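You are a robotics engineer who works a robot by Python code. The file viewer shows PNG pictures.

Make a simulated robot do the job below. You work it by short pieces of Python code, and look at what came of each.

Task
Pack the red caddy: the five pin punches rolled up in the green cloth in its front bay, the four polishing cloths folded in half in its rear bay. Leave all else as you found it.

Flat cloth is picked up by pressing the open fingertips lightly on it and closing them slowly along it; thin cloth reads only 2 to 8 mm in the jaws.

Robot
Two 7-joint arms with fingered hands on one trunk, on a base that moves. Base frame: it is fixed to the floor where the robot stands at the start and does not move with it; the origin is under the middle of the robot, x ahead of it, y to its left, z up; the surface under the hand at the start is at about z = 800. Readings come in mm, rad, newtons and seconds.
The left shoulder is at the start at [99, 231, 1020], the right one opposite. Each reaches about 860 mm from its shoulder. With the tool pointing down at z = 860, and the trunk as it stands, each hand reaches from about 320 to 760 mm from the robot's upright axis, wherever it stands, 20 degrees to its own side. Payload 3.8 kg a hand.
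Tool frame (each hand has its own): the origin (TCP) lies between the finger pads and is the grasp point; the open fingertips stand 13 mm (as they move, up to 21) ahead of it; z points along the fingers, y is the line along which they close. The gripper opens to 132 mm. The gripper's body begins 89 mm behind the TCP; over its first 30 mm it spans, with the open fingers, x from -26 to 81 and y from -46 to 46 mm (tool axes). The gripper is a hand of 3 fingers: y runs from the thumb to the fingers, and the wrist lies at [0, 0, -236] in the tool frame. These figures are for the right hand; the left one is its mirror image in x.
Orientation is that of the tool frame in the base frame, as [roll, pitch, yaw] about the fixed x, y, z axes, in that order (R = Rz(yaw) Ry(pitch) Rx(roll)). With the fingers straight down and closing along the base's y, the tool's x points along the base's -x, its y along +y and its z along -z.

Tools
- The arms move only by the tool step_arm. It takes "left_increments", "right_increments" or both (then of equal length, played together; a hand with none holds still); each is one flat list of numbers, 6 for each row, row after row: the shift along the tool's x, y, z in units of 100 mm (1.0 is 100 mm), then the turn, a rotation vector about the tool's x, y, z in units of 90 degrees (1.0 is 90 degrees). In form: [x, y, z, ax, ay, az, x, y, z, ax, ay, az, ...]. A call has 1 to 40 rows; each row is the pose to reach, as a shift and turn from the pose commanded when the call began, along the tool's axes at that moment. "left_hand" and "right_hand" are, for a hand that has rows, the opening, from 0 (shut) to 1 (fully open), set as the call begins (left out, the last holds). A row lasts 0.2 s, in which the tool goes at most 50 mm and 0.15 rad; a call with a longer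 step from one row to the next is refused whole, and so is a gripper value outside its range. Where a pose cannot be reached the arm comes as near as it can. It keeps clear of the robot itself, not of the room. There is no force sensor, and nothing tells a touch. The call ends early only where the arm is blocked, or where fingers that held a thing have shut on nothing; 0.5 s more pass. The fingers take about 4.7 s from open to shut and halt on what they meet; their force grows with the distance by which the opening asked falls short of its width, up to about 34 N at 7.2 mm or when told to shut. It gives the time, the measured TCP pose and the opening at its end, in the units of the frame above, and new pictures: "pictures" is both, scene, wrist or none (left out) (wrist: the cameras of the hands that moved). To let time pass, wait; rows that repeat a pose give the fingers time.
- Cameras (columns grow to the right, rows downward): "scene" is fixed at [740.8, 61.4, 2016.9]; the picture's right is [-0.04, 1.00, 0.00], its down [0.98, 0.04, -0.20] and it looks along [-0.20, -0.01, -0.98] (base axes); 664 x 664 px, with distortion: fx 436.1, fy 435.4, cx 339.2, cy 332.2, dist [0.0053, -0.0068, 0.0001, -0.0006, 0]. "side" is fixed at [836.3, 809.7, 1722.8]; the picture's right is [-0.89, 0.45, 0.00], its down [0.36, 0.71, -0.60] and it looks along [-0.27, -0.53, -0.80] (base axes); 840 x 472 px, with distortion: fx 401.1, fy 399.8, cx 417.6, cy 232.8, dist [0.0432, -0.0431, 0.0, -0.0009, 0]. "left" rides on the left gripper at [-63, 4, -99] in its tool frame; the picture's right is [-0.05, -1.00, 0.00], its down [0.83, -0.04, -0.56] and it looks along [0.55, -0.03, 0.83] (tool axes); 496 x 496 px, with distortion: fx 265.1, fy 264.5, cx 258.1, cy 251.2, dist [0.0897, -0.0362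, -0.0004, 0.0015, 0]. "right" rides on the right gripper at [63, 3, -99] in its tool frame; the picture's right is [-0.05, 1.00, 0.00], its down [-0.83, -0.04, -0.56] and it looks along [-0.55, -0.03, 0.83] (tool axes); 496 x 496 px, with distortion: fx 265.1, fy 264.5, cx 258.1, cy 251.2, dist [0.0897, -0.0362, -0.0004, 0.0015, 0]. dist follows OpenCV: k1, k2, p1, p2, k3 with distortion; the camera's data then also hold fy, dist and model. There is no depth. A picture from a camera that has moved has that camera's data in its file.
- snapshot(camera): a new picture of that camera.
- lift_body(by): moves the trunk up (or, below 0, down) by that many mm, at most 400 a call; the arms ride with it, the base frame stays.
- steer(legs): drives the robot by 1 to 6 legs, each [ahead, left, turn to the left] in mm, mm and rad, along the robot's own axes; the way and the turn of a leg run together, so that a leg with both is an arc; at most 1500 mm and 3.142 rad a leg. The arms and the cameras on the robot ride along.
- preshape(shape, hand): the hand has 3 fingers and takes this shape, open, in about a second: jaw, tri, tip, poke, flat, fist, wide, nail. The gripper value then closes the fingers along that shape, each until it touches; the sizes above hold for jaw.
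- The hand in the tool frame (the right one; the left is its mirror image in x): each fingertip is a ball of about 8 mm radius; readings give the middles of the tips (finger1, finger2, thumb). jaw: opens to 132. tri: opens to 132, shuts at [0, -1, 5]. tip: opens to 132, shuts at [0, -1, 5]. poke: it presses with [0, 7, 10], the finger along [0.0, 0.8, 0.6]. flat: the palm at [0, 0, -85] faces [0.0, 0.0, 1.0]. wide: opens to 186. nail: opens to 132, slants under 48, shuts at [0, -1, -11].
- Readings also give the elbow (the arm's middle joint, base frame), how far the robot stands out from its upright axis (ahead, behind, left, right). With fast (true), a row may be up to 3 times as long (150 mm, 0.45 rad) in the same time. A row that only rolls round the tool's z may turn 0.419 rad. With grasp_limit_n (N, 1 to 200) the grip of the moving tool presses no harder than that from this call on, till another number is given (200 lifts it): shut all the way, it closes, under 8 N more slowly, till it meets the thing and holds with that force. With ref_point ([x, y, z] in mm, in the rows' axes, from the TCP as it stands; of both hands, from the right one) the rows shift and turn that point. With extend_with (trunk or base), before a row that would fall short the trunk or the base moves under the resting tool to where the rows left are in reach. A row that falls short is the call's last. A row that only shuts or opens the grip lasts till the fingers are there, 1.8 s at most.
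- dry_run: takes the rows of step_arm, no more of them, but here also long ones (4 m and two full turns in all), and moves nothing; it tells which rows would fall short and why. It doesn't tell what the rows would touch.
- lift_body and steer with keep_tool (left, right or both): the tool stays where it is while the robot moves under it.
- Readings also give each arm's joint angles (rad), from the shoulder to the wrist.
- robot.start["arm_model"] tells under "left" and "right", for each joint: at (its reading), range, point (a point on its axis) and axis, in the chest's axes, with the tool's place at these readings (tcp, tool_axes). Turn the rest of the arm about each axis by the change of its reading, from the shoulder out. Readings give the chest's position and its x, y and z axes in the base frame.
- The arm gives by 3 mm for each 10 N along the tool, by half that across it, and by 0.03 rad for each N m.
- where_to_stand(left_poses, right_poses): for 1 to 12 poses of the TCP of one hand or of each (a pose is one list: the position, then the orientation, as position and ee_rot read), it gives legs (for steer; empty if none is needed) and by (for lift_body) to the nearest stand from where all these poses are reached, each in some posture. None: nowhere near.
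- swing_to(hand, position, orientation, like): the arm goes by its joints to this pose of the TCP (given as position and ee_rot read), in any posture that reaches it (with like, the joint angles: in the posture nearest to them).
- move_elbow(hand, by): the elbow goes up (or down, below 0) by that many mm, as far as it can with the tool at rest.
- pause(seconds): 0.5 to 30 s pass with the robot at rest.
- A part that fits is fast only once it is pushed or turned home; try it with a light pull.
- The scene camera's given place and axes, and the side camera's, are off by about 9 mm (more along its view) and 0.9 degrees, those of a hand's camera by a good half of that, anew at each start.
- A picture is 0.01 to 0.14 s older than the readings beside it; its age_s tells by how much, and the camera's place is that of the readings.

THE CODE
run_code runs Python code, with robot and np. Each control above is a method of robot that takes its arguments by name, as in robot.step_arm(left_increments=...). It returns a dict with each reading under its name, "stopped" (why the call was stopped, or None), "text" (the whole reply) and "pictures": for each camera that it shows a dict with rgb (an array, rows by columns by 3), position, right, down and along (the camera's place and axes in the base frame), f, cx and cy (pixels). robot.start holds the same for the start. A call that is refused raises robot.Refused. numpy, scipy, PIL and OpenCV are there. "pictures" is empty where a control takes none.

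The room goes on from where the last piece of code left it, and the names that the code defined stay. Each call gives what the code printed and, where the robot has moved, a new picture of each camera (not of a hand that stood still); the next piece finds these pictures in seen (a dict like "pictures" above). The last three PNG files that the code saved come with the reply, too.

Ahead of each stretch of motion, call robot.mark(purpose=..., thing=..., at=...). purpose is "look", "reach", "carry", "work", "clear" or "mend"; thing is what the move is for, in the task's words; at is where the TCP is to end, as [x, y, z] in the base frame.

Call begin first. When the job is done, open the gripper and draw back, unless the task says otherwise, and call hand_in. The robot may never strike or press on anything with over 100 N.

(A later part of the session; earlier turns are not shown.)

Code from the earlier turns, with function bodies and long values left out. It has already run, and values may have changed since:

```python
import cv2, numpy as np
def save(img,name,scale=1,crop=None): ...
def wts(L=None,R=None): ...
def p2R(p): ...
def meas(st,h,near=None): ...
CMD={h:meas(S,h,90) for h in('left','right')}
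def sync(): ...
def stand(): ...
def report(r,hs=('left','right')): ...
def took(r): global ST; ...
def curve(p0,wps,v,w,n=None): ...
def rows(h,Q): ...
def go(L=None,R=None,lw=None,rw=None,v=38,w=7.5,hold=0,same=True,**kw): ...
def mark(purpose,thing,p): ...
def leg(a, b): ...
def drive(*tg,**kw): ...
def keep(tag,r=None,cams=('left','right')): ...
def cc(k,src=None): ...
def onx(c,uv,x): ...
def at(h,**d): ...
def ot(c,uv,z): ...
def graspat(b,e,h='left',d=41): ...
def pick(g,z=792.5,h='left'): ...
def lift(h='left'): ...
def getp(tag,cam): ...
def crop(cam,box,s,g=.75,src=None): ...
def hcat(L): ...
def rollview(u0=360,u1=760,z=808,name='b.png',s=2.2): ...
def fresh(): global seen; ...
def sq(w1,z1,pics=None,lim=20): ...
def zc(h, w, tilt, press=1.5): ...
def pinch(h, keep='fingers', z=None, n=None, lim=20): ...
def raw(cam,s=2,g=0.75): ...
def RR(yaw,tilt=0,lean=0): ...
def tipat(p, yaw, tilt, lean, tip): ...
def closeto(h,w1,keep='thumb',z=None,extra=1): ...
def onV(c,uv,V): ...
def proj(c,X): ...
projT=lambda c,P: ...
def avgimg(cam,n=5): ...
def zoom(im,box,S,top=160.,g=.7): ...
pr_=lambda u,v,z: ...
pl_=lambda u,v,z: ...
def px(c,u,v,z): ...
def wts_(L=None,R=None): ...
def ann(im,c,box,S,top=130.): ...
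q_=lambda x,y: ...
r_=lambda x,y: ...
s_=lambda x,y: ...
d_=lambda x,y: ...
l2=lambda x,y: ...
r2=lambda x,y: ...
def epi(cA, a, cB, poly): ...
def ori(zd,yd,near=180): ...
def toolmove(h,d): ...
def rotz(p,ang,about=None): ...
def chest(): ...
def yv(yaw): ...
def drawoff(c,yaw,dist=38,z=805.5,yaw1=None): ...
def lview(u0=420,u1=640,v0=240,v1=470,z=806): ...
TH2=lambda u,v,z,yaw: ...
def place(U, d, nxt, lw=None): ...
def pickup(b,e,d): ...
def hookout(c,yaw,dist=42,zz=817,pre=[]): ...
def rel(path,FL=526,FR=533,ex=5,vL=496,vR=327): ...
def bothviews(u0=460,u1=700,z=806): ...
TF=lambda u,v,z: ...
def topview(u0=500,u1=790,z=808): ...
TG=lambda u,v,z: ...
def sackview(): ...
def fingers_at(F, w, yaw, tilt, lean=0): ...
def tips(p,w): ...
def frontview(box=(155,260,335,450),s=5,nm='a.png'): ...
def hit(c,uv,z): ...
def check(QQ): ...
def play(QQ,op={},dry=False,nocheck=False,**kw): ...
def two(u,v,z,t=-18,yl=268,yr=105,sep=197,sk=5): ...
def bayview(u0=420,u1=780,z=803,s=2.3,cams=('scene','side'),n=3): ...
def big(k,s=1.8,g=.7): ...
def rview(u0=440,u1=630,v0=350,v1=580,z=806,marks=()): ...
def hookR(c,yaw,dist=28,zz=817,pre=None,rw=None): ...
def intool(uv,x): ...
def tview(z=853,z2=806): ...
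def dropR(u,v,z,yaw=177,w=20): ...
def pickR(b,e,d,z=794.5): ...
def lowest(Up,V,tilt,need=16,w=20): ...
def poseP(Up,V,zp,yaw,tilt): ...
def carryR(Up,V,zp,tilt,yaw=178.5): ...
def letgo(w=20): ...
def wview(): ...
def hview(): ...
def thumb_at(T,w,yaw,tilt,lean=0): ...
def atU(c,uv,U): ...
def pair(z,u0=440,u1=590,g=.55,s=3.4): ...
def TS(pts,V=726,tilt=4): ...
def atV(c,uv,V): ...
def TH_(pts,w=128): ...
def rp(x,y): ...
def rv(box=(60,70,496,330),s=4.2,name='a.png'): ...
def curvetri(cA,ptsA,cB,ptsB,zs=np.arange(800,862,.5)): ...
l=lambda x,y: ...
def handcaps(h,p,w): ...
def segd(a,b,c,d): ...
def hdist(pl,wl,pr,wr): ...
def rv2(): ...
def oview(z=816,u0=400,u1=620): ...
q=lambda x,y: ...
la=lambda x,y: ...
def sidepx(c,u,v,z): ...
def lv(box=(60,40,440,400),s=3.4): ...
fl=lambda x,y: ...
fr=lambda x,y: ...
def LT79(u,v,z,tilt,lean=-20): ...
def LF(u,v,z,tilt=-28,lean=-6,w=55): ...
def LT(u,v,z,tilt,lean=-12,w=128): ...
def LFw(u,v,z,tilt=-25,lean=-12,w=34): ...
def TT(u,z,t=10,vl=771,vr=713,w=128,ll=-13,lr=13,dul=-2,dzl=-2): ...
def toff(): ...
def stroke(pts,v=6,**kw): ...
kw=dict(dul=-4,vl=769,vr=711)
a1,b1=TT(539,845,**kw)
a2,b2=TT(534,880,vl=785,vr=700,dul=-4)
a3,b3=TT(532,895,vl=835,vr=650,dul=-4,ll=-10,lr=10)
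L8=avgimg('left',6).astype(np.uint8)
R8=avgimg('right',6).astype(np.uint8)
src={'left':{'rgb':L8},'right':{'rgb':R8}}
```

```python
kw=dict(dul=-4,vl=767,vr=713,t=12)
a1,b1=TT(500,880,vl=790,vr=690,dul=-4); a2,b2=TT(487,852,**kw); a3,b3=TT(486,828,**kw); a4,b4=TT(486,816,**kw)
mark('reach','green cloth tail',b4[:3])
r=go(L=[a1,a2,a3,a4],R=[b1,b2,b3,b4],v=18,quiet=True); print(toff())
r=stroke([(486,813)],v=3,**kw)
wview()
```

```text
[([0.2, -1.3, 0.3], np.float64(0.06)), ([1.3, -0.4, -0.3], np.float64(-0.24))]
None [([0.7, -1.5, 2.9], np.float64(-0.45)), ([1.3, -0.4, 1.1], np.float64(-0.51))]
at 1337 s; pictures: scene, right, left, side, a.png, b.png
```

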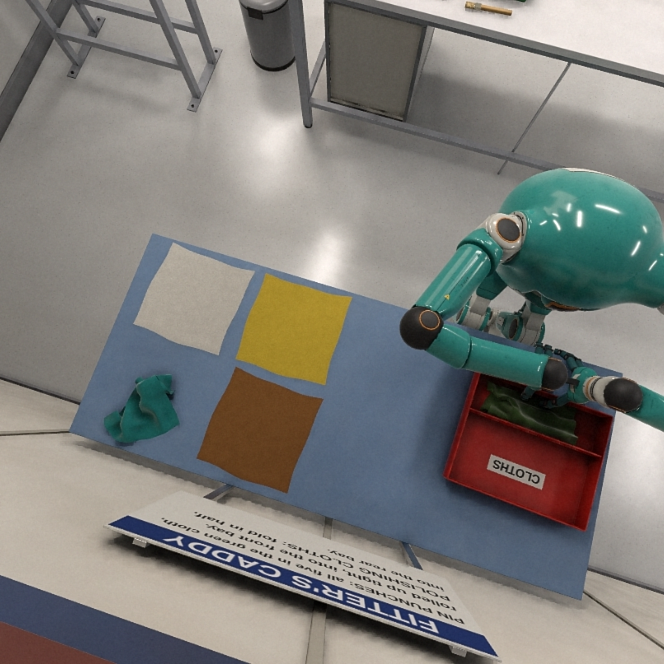

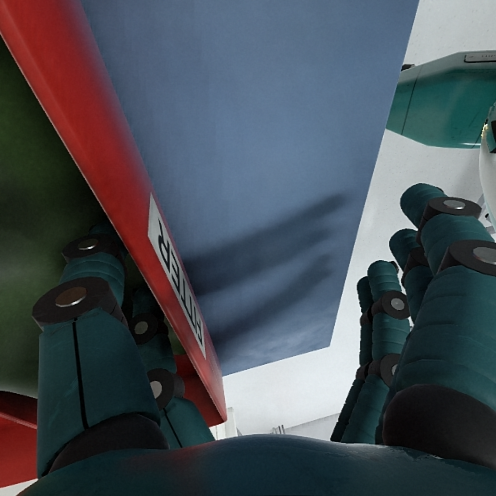

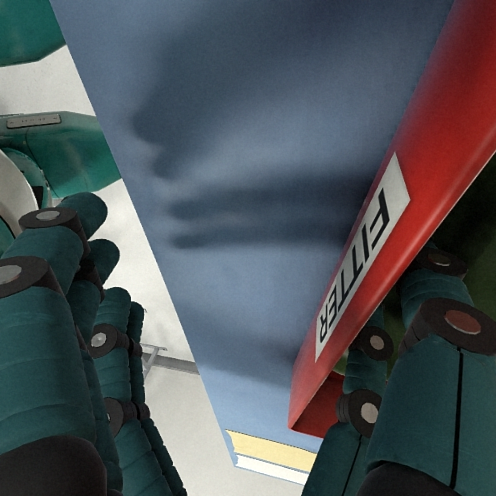

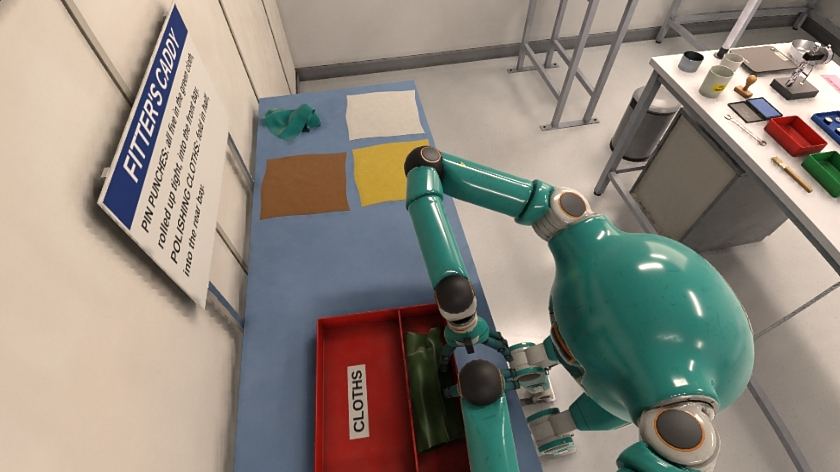

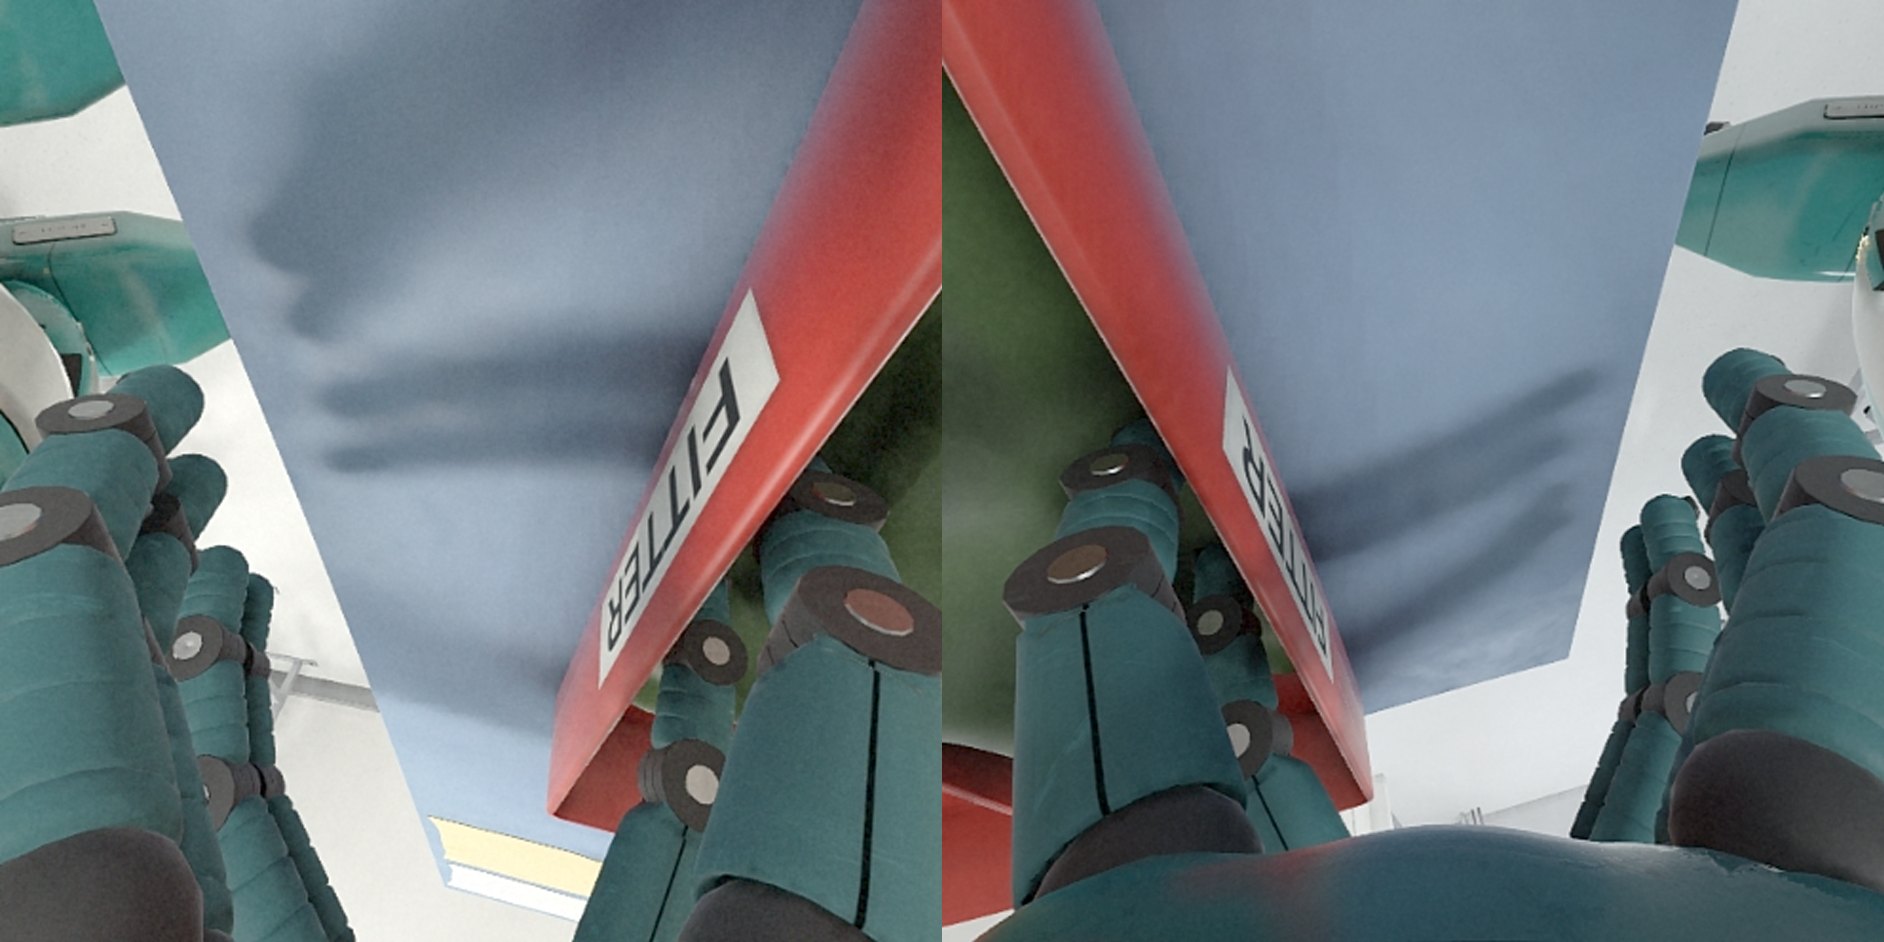

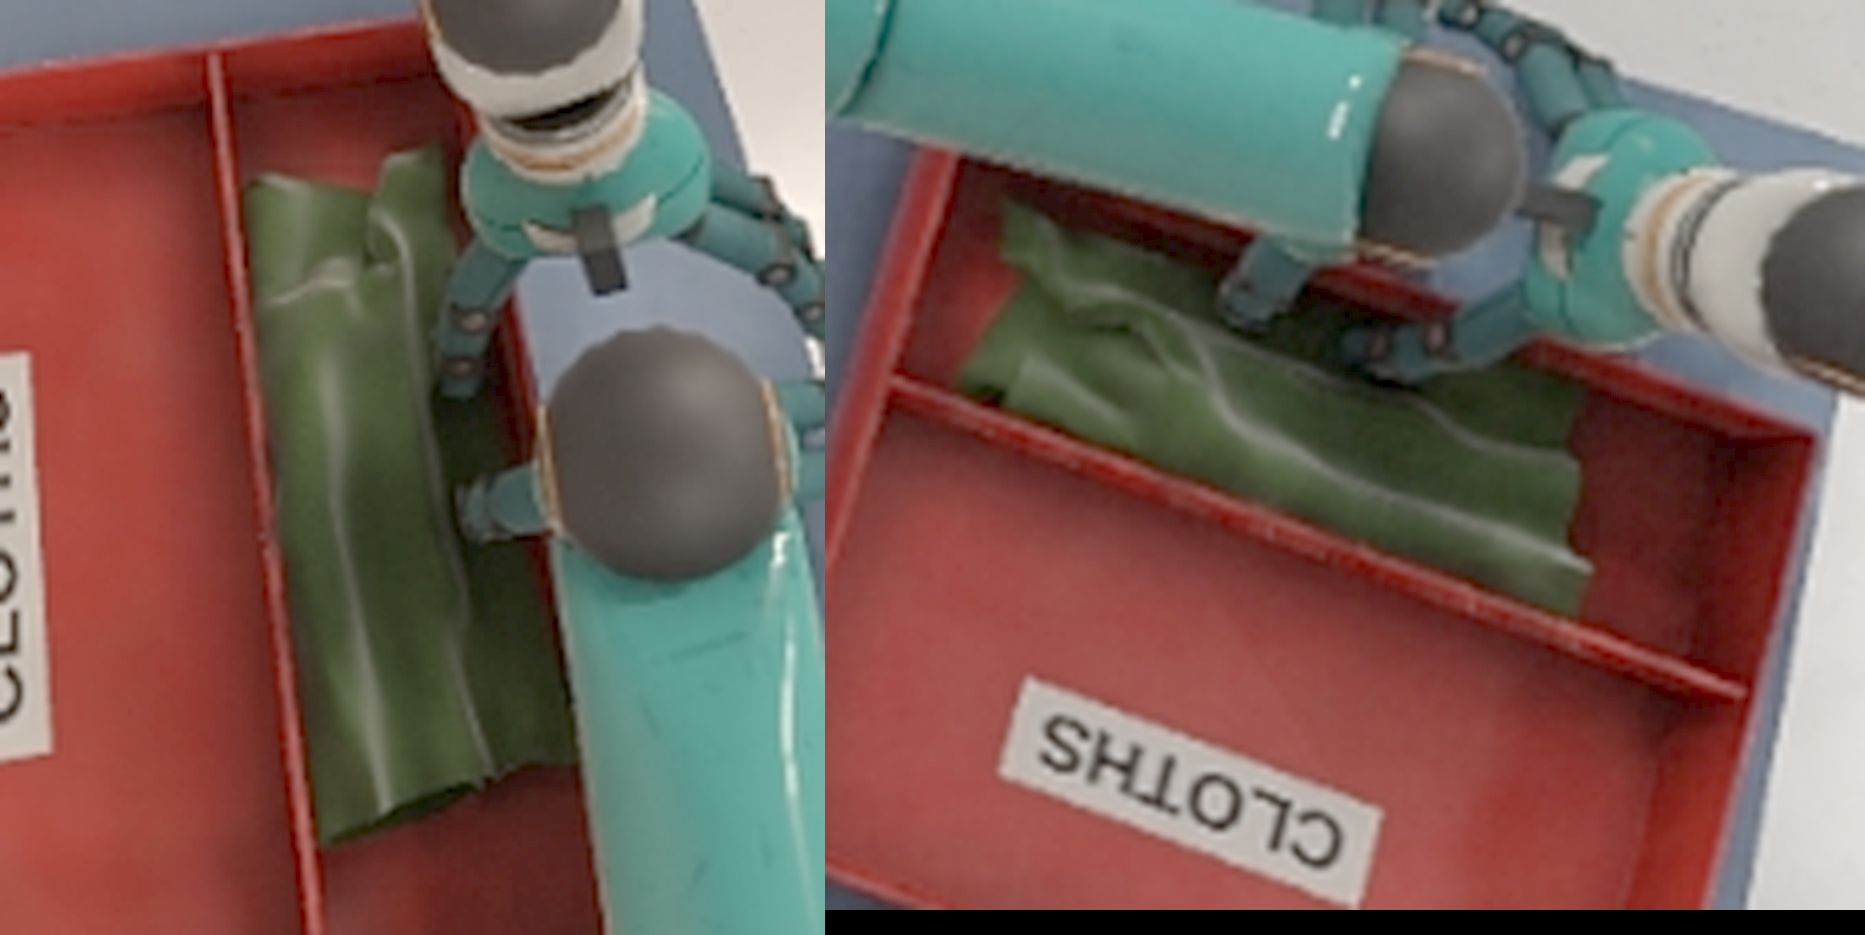

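```python
mark('work','rolled green cloth',TT(506,826,**kw)[1][:3])
r=stroke([(490,814),(494,814.5),(497,816.5),(501,820)],v=3,**kw)
wview()
```

```text
None [([-0.2, -0.8, 0.3], np.float64(0.07)), ([1.1, 0.0, -0.3], np.float64(0.02))]
at 1339 s; pictures: scene, right, left, side, a.png, b.png
```

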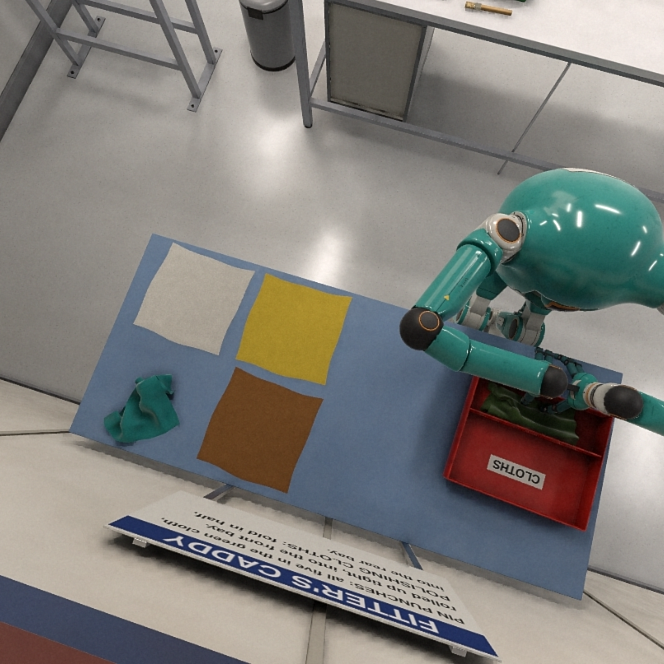

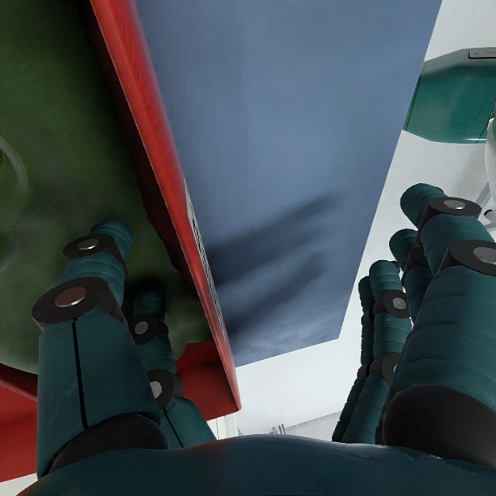

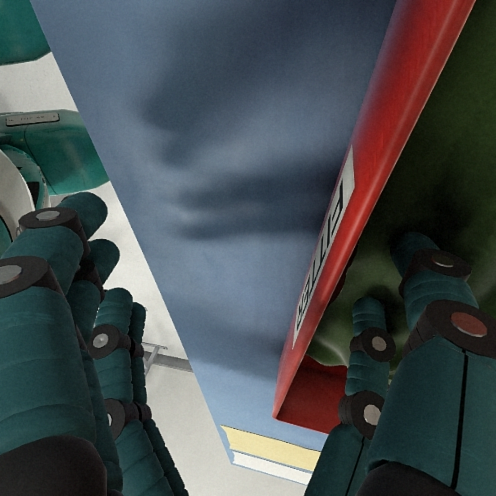

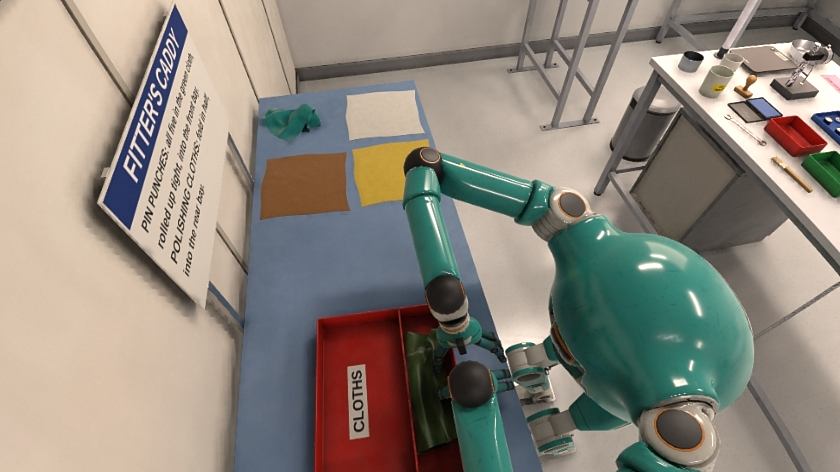

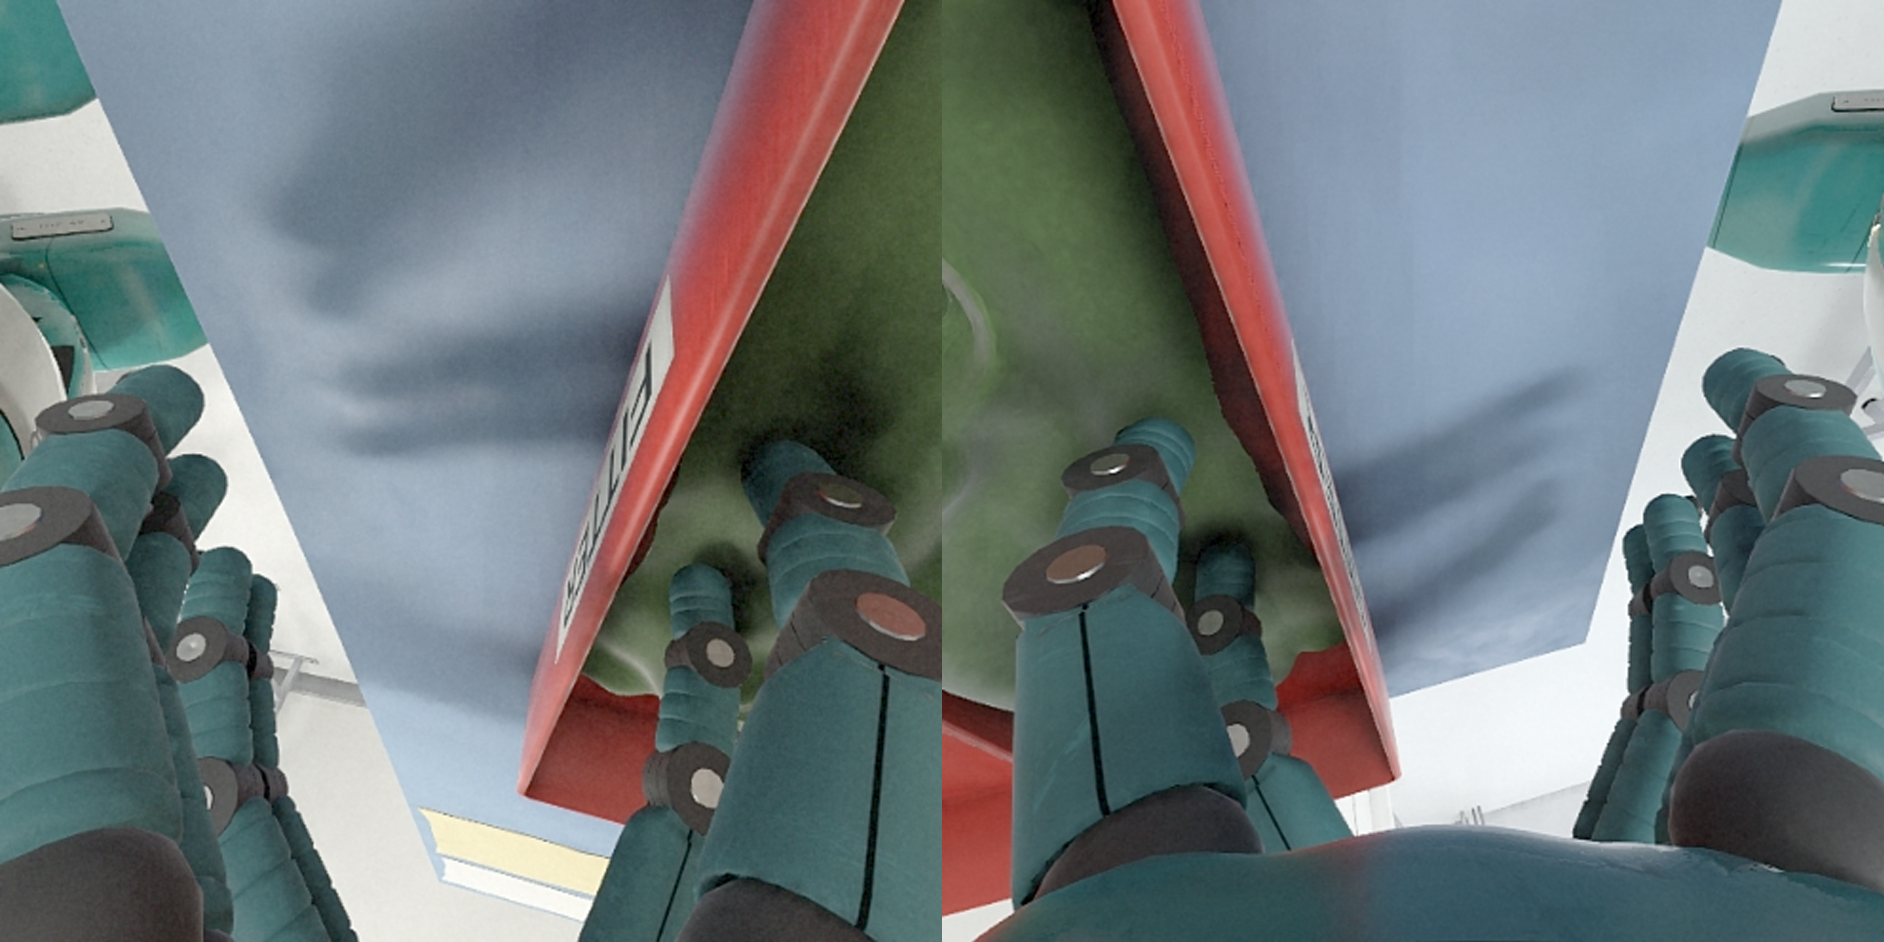

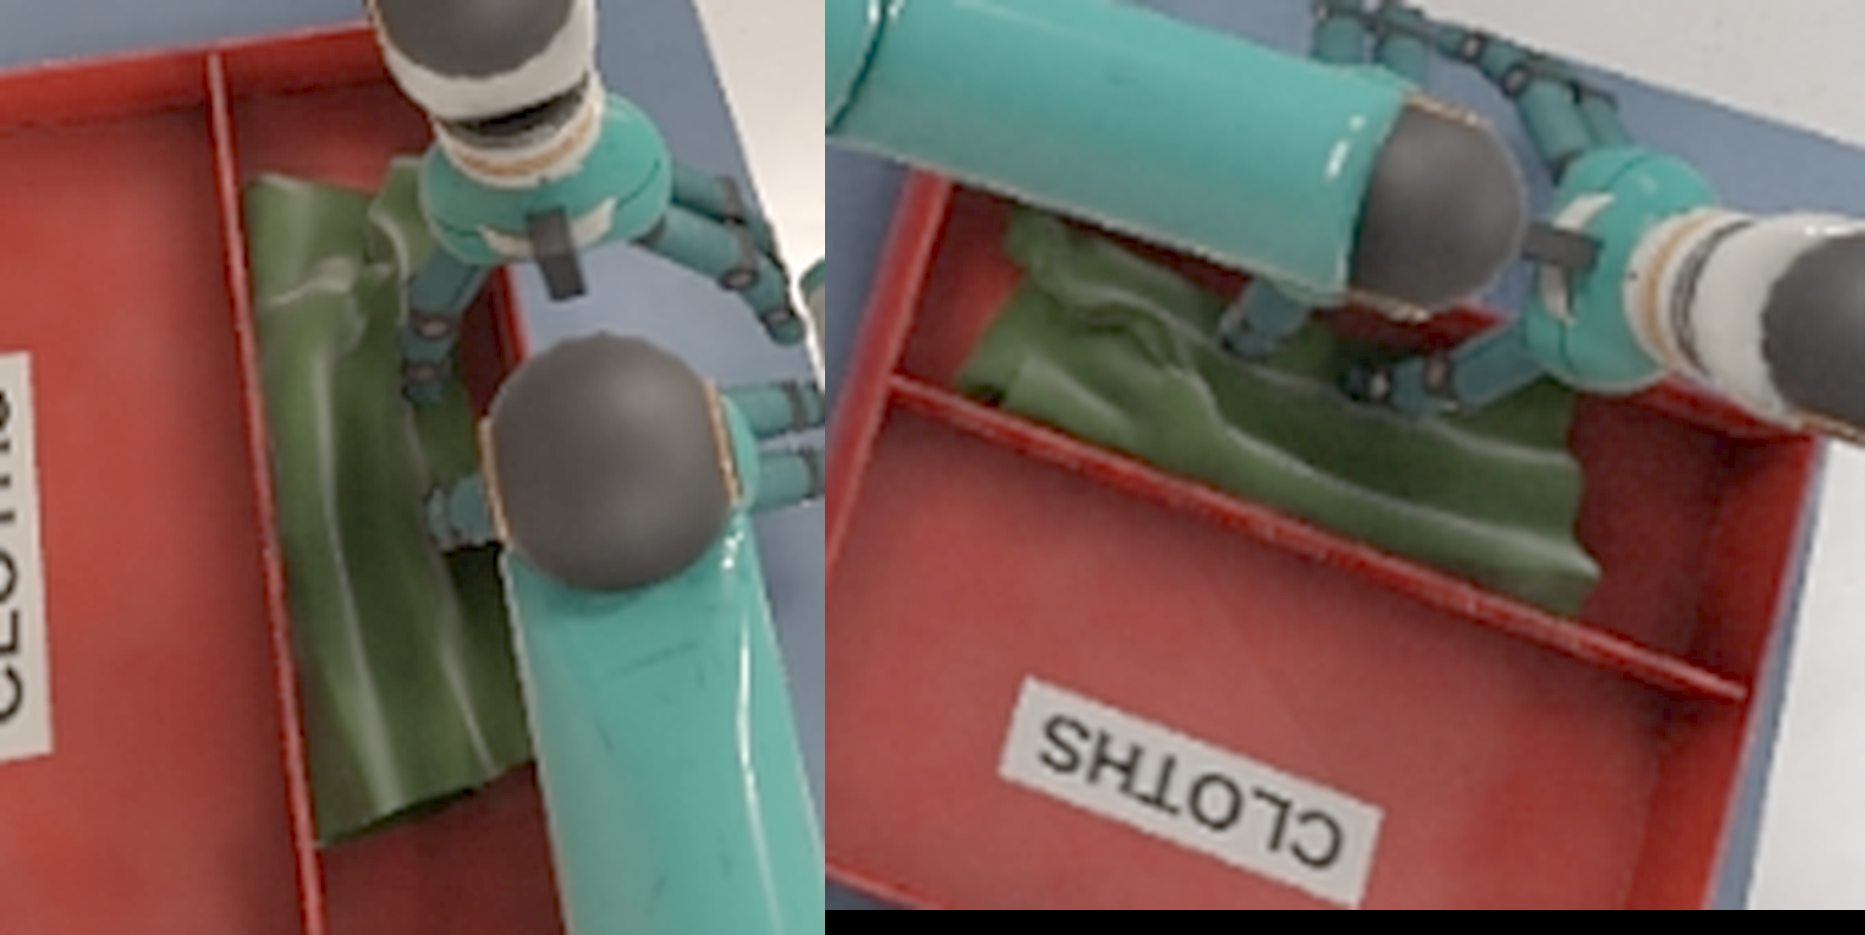

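```python
r=stroke([(505,821.5),(509,823)],v=3,**kw)
wview()
```

```text
None [([0.3, -1.1, 0.7], np.float64(-0.03)), ([0.5, -0.5, -0.4], np.float64(0.14))]
at 1341 s; pictures: scene, right, left, side, a.png, b.png
```

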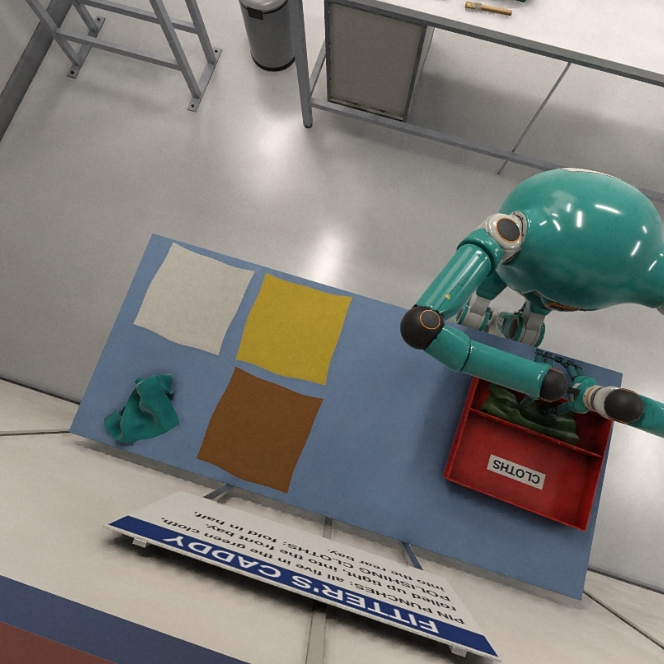

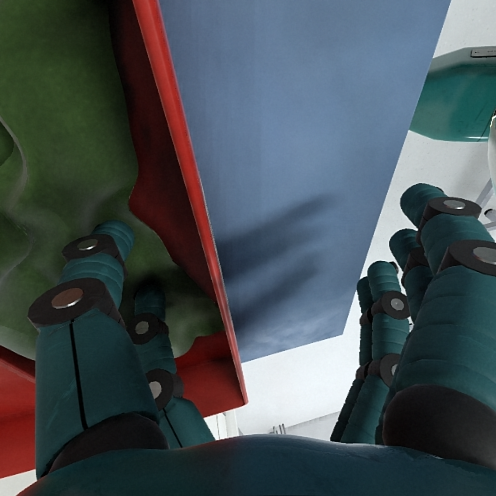

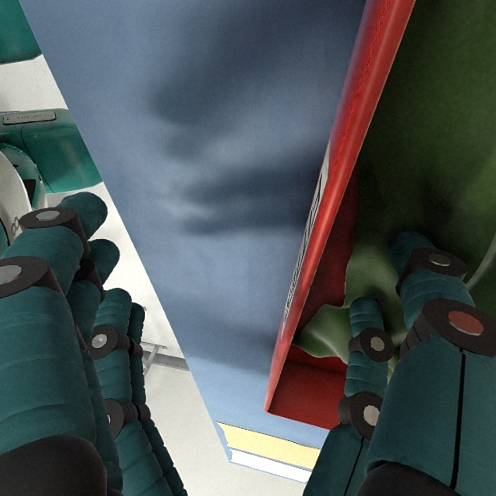

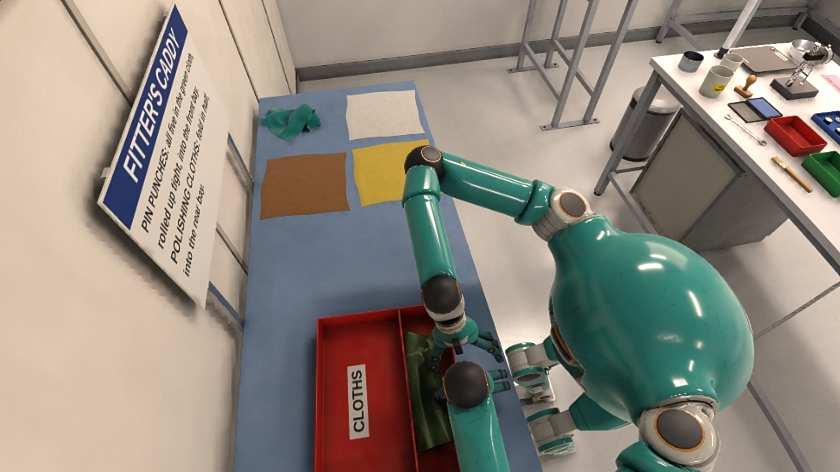

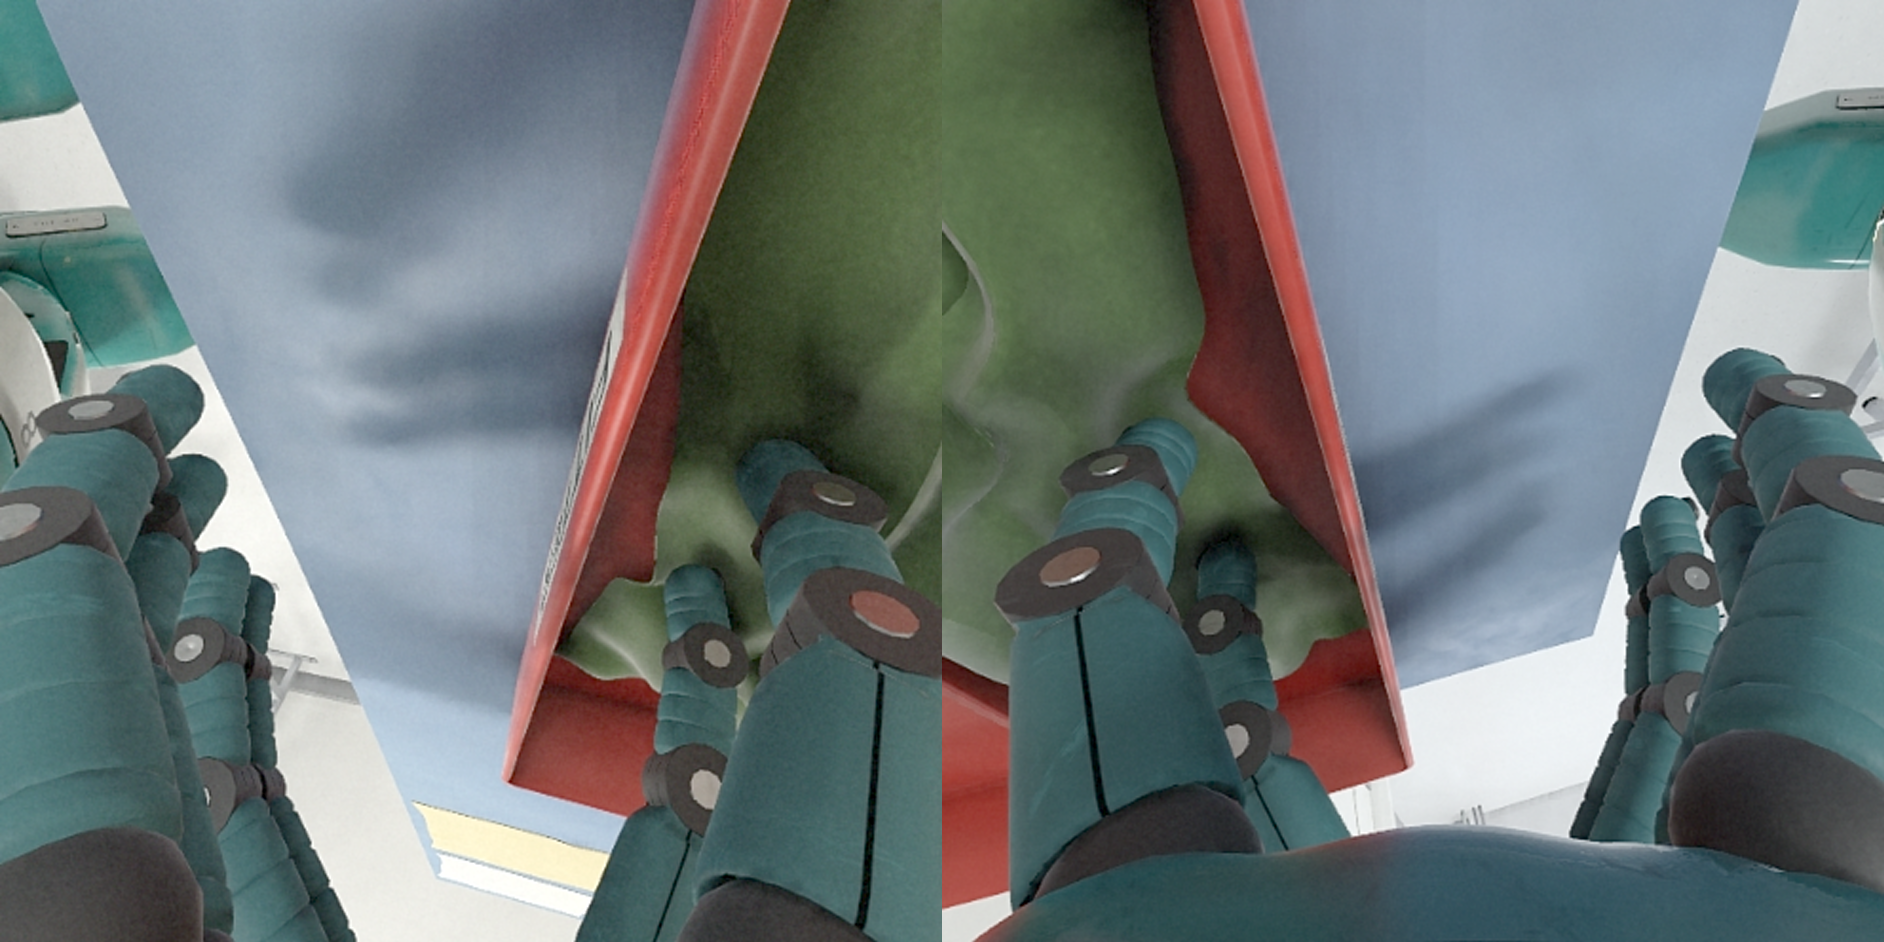

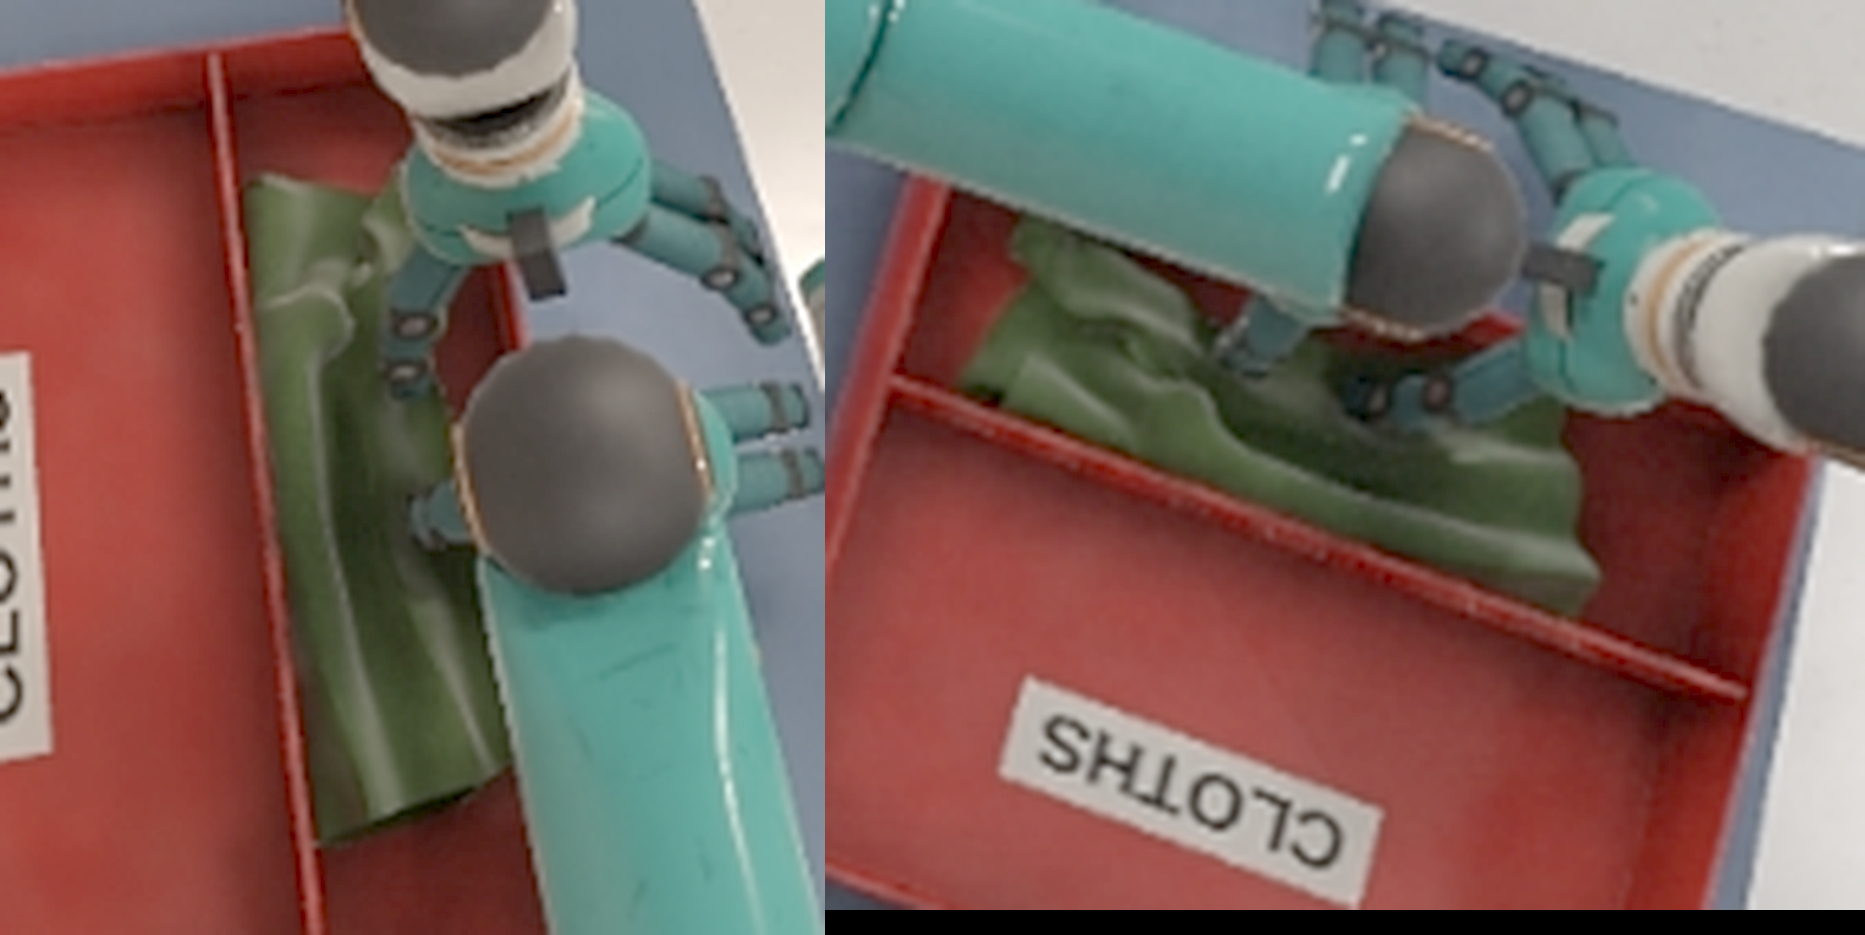

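```python
r=stroke([(513,823),(516,823)],v=3,**kw)
wview()
```

```text
None [([-0.7, -1.1, 0.8], np.float64(-0.04)), ([-1.5, -0.4, -0.7], np.float64(0.26))]
at 1343 s; pictures: scene, right, left, side, a.png, b.png
```

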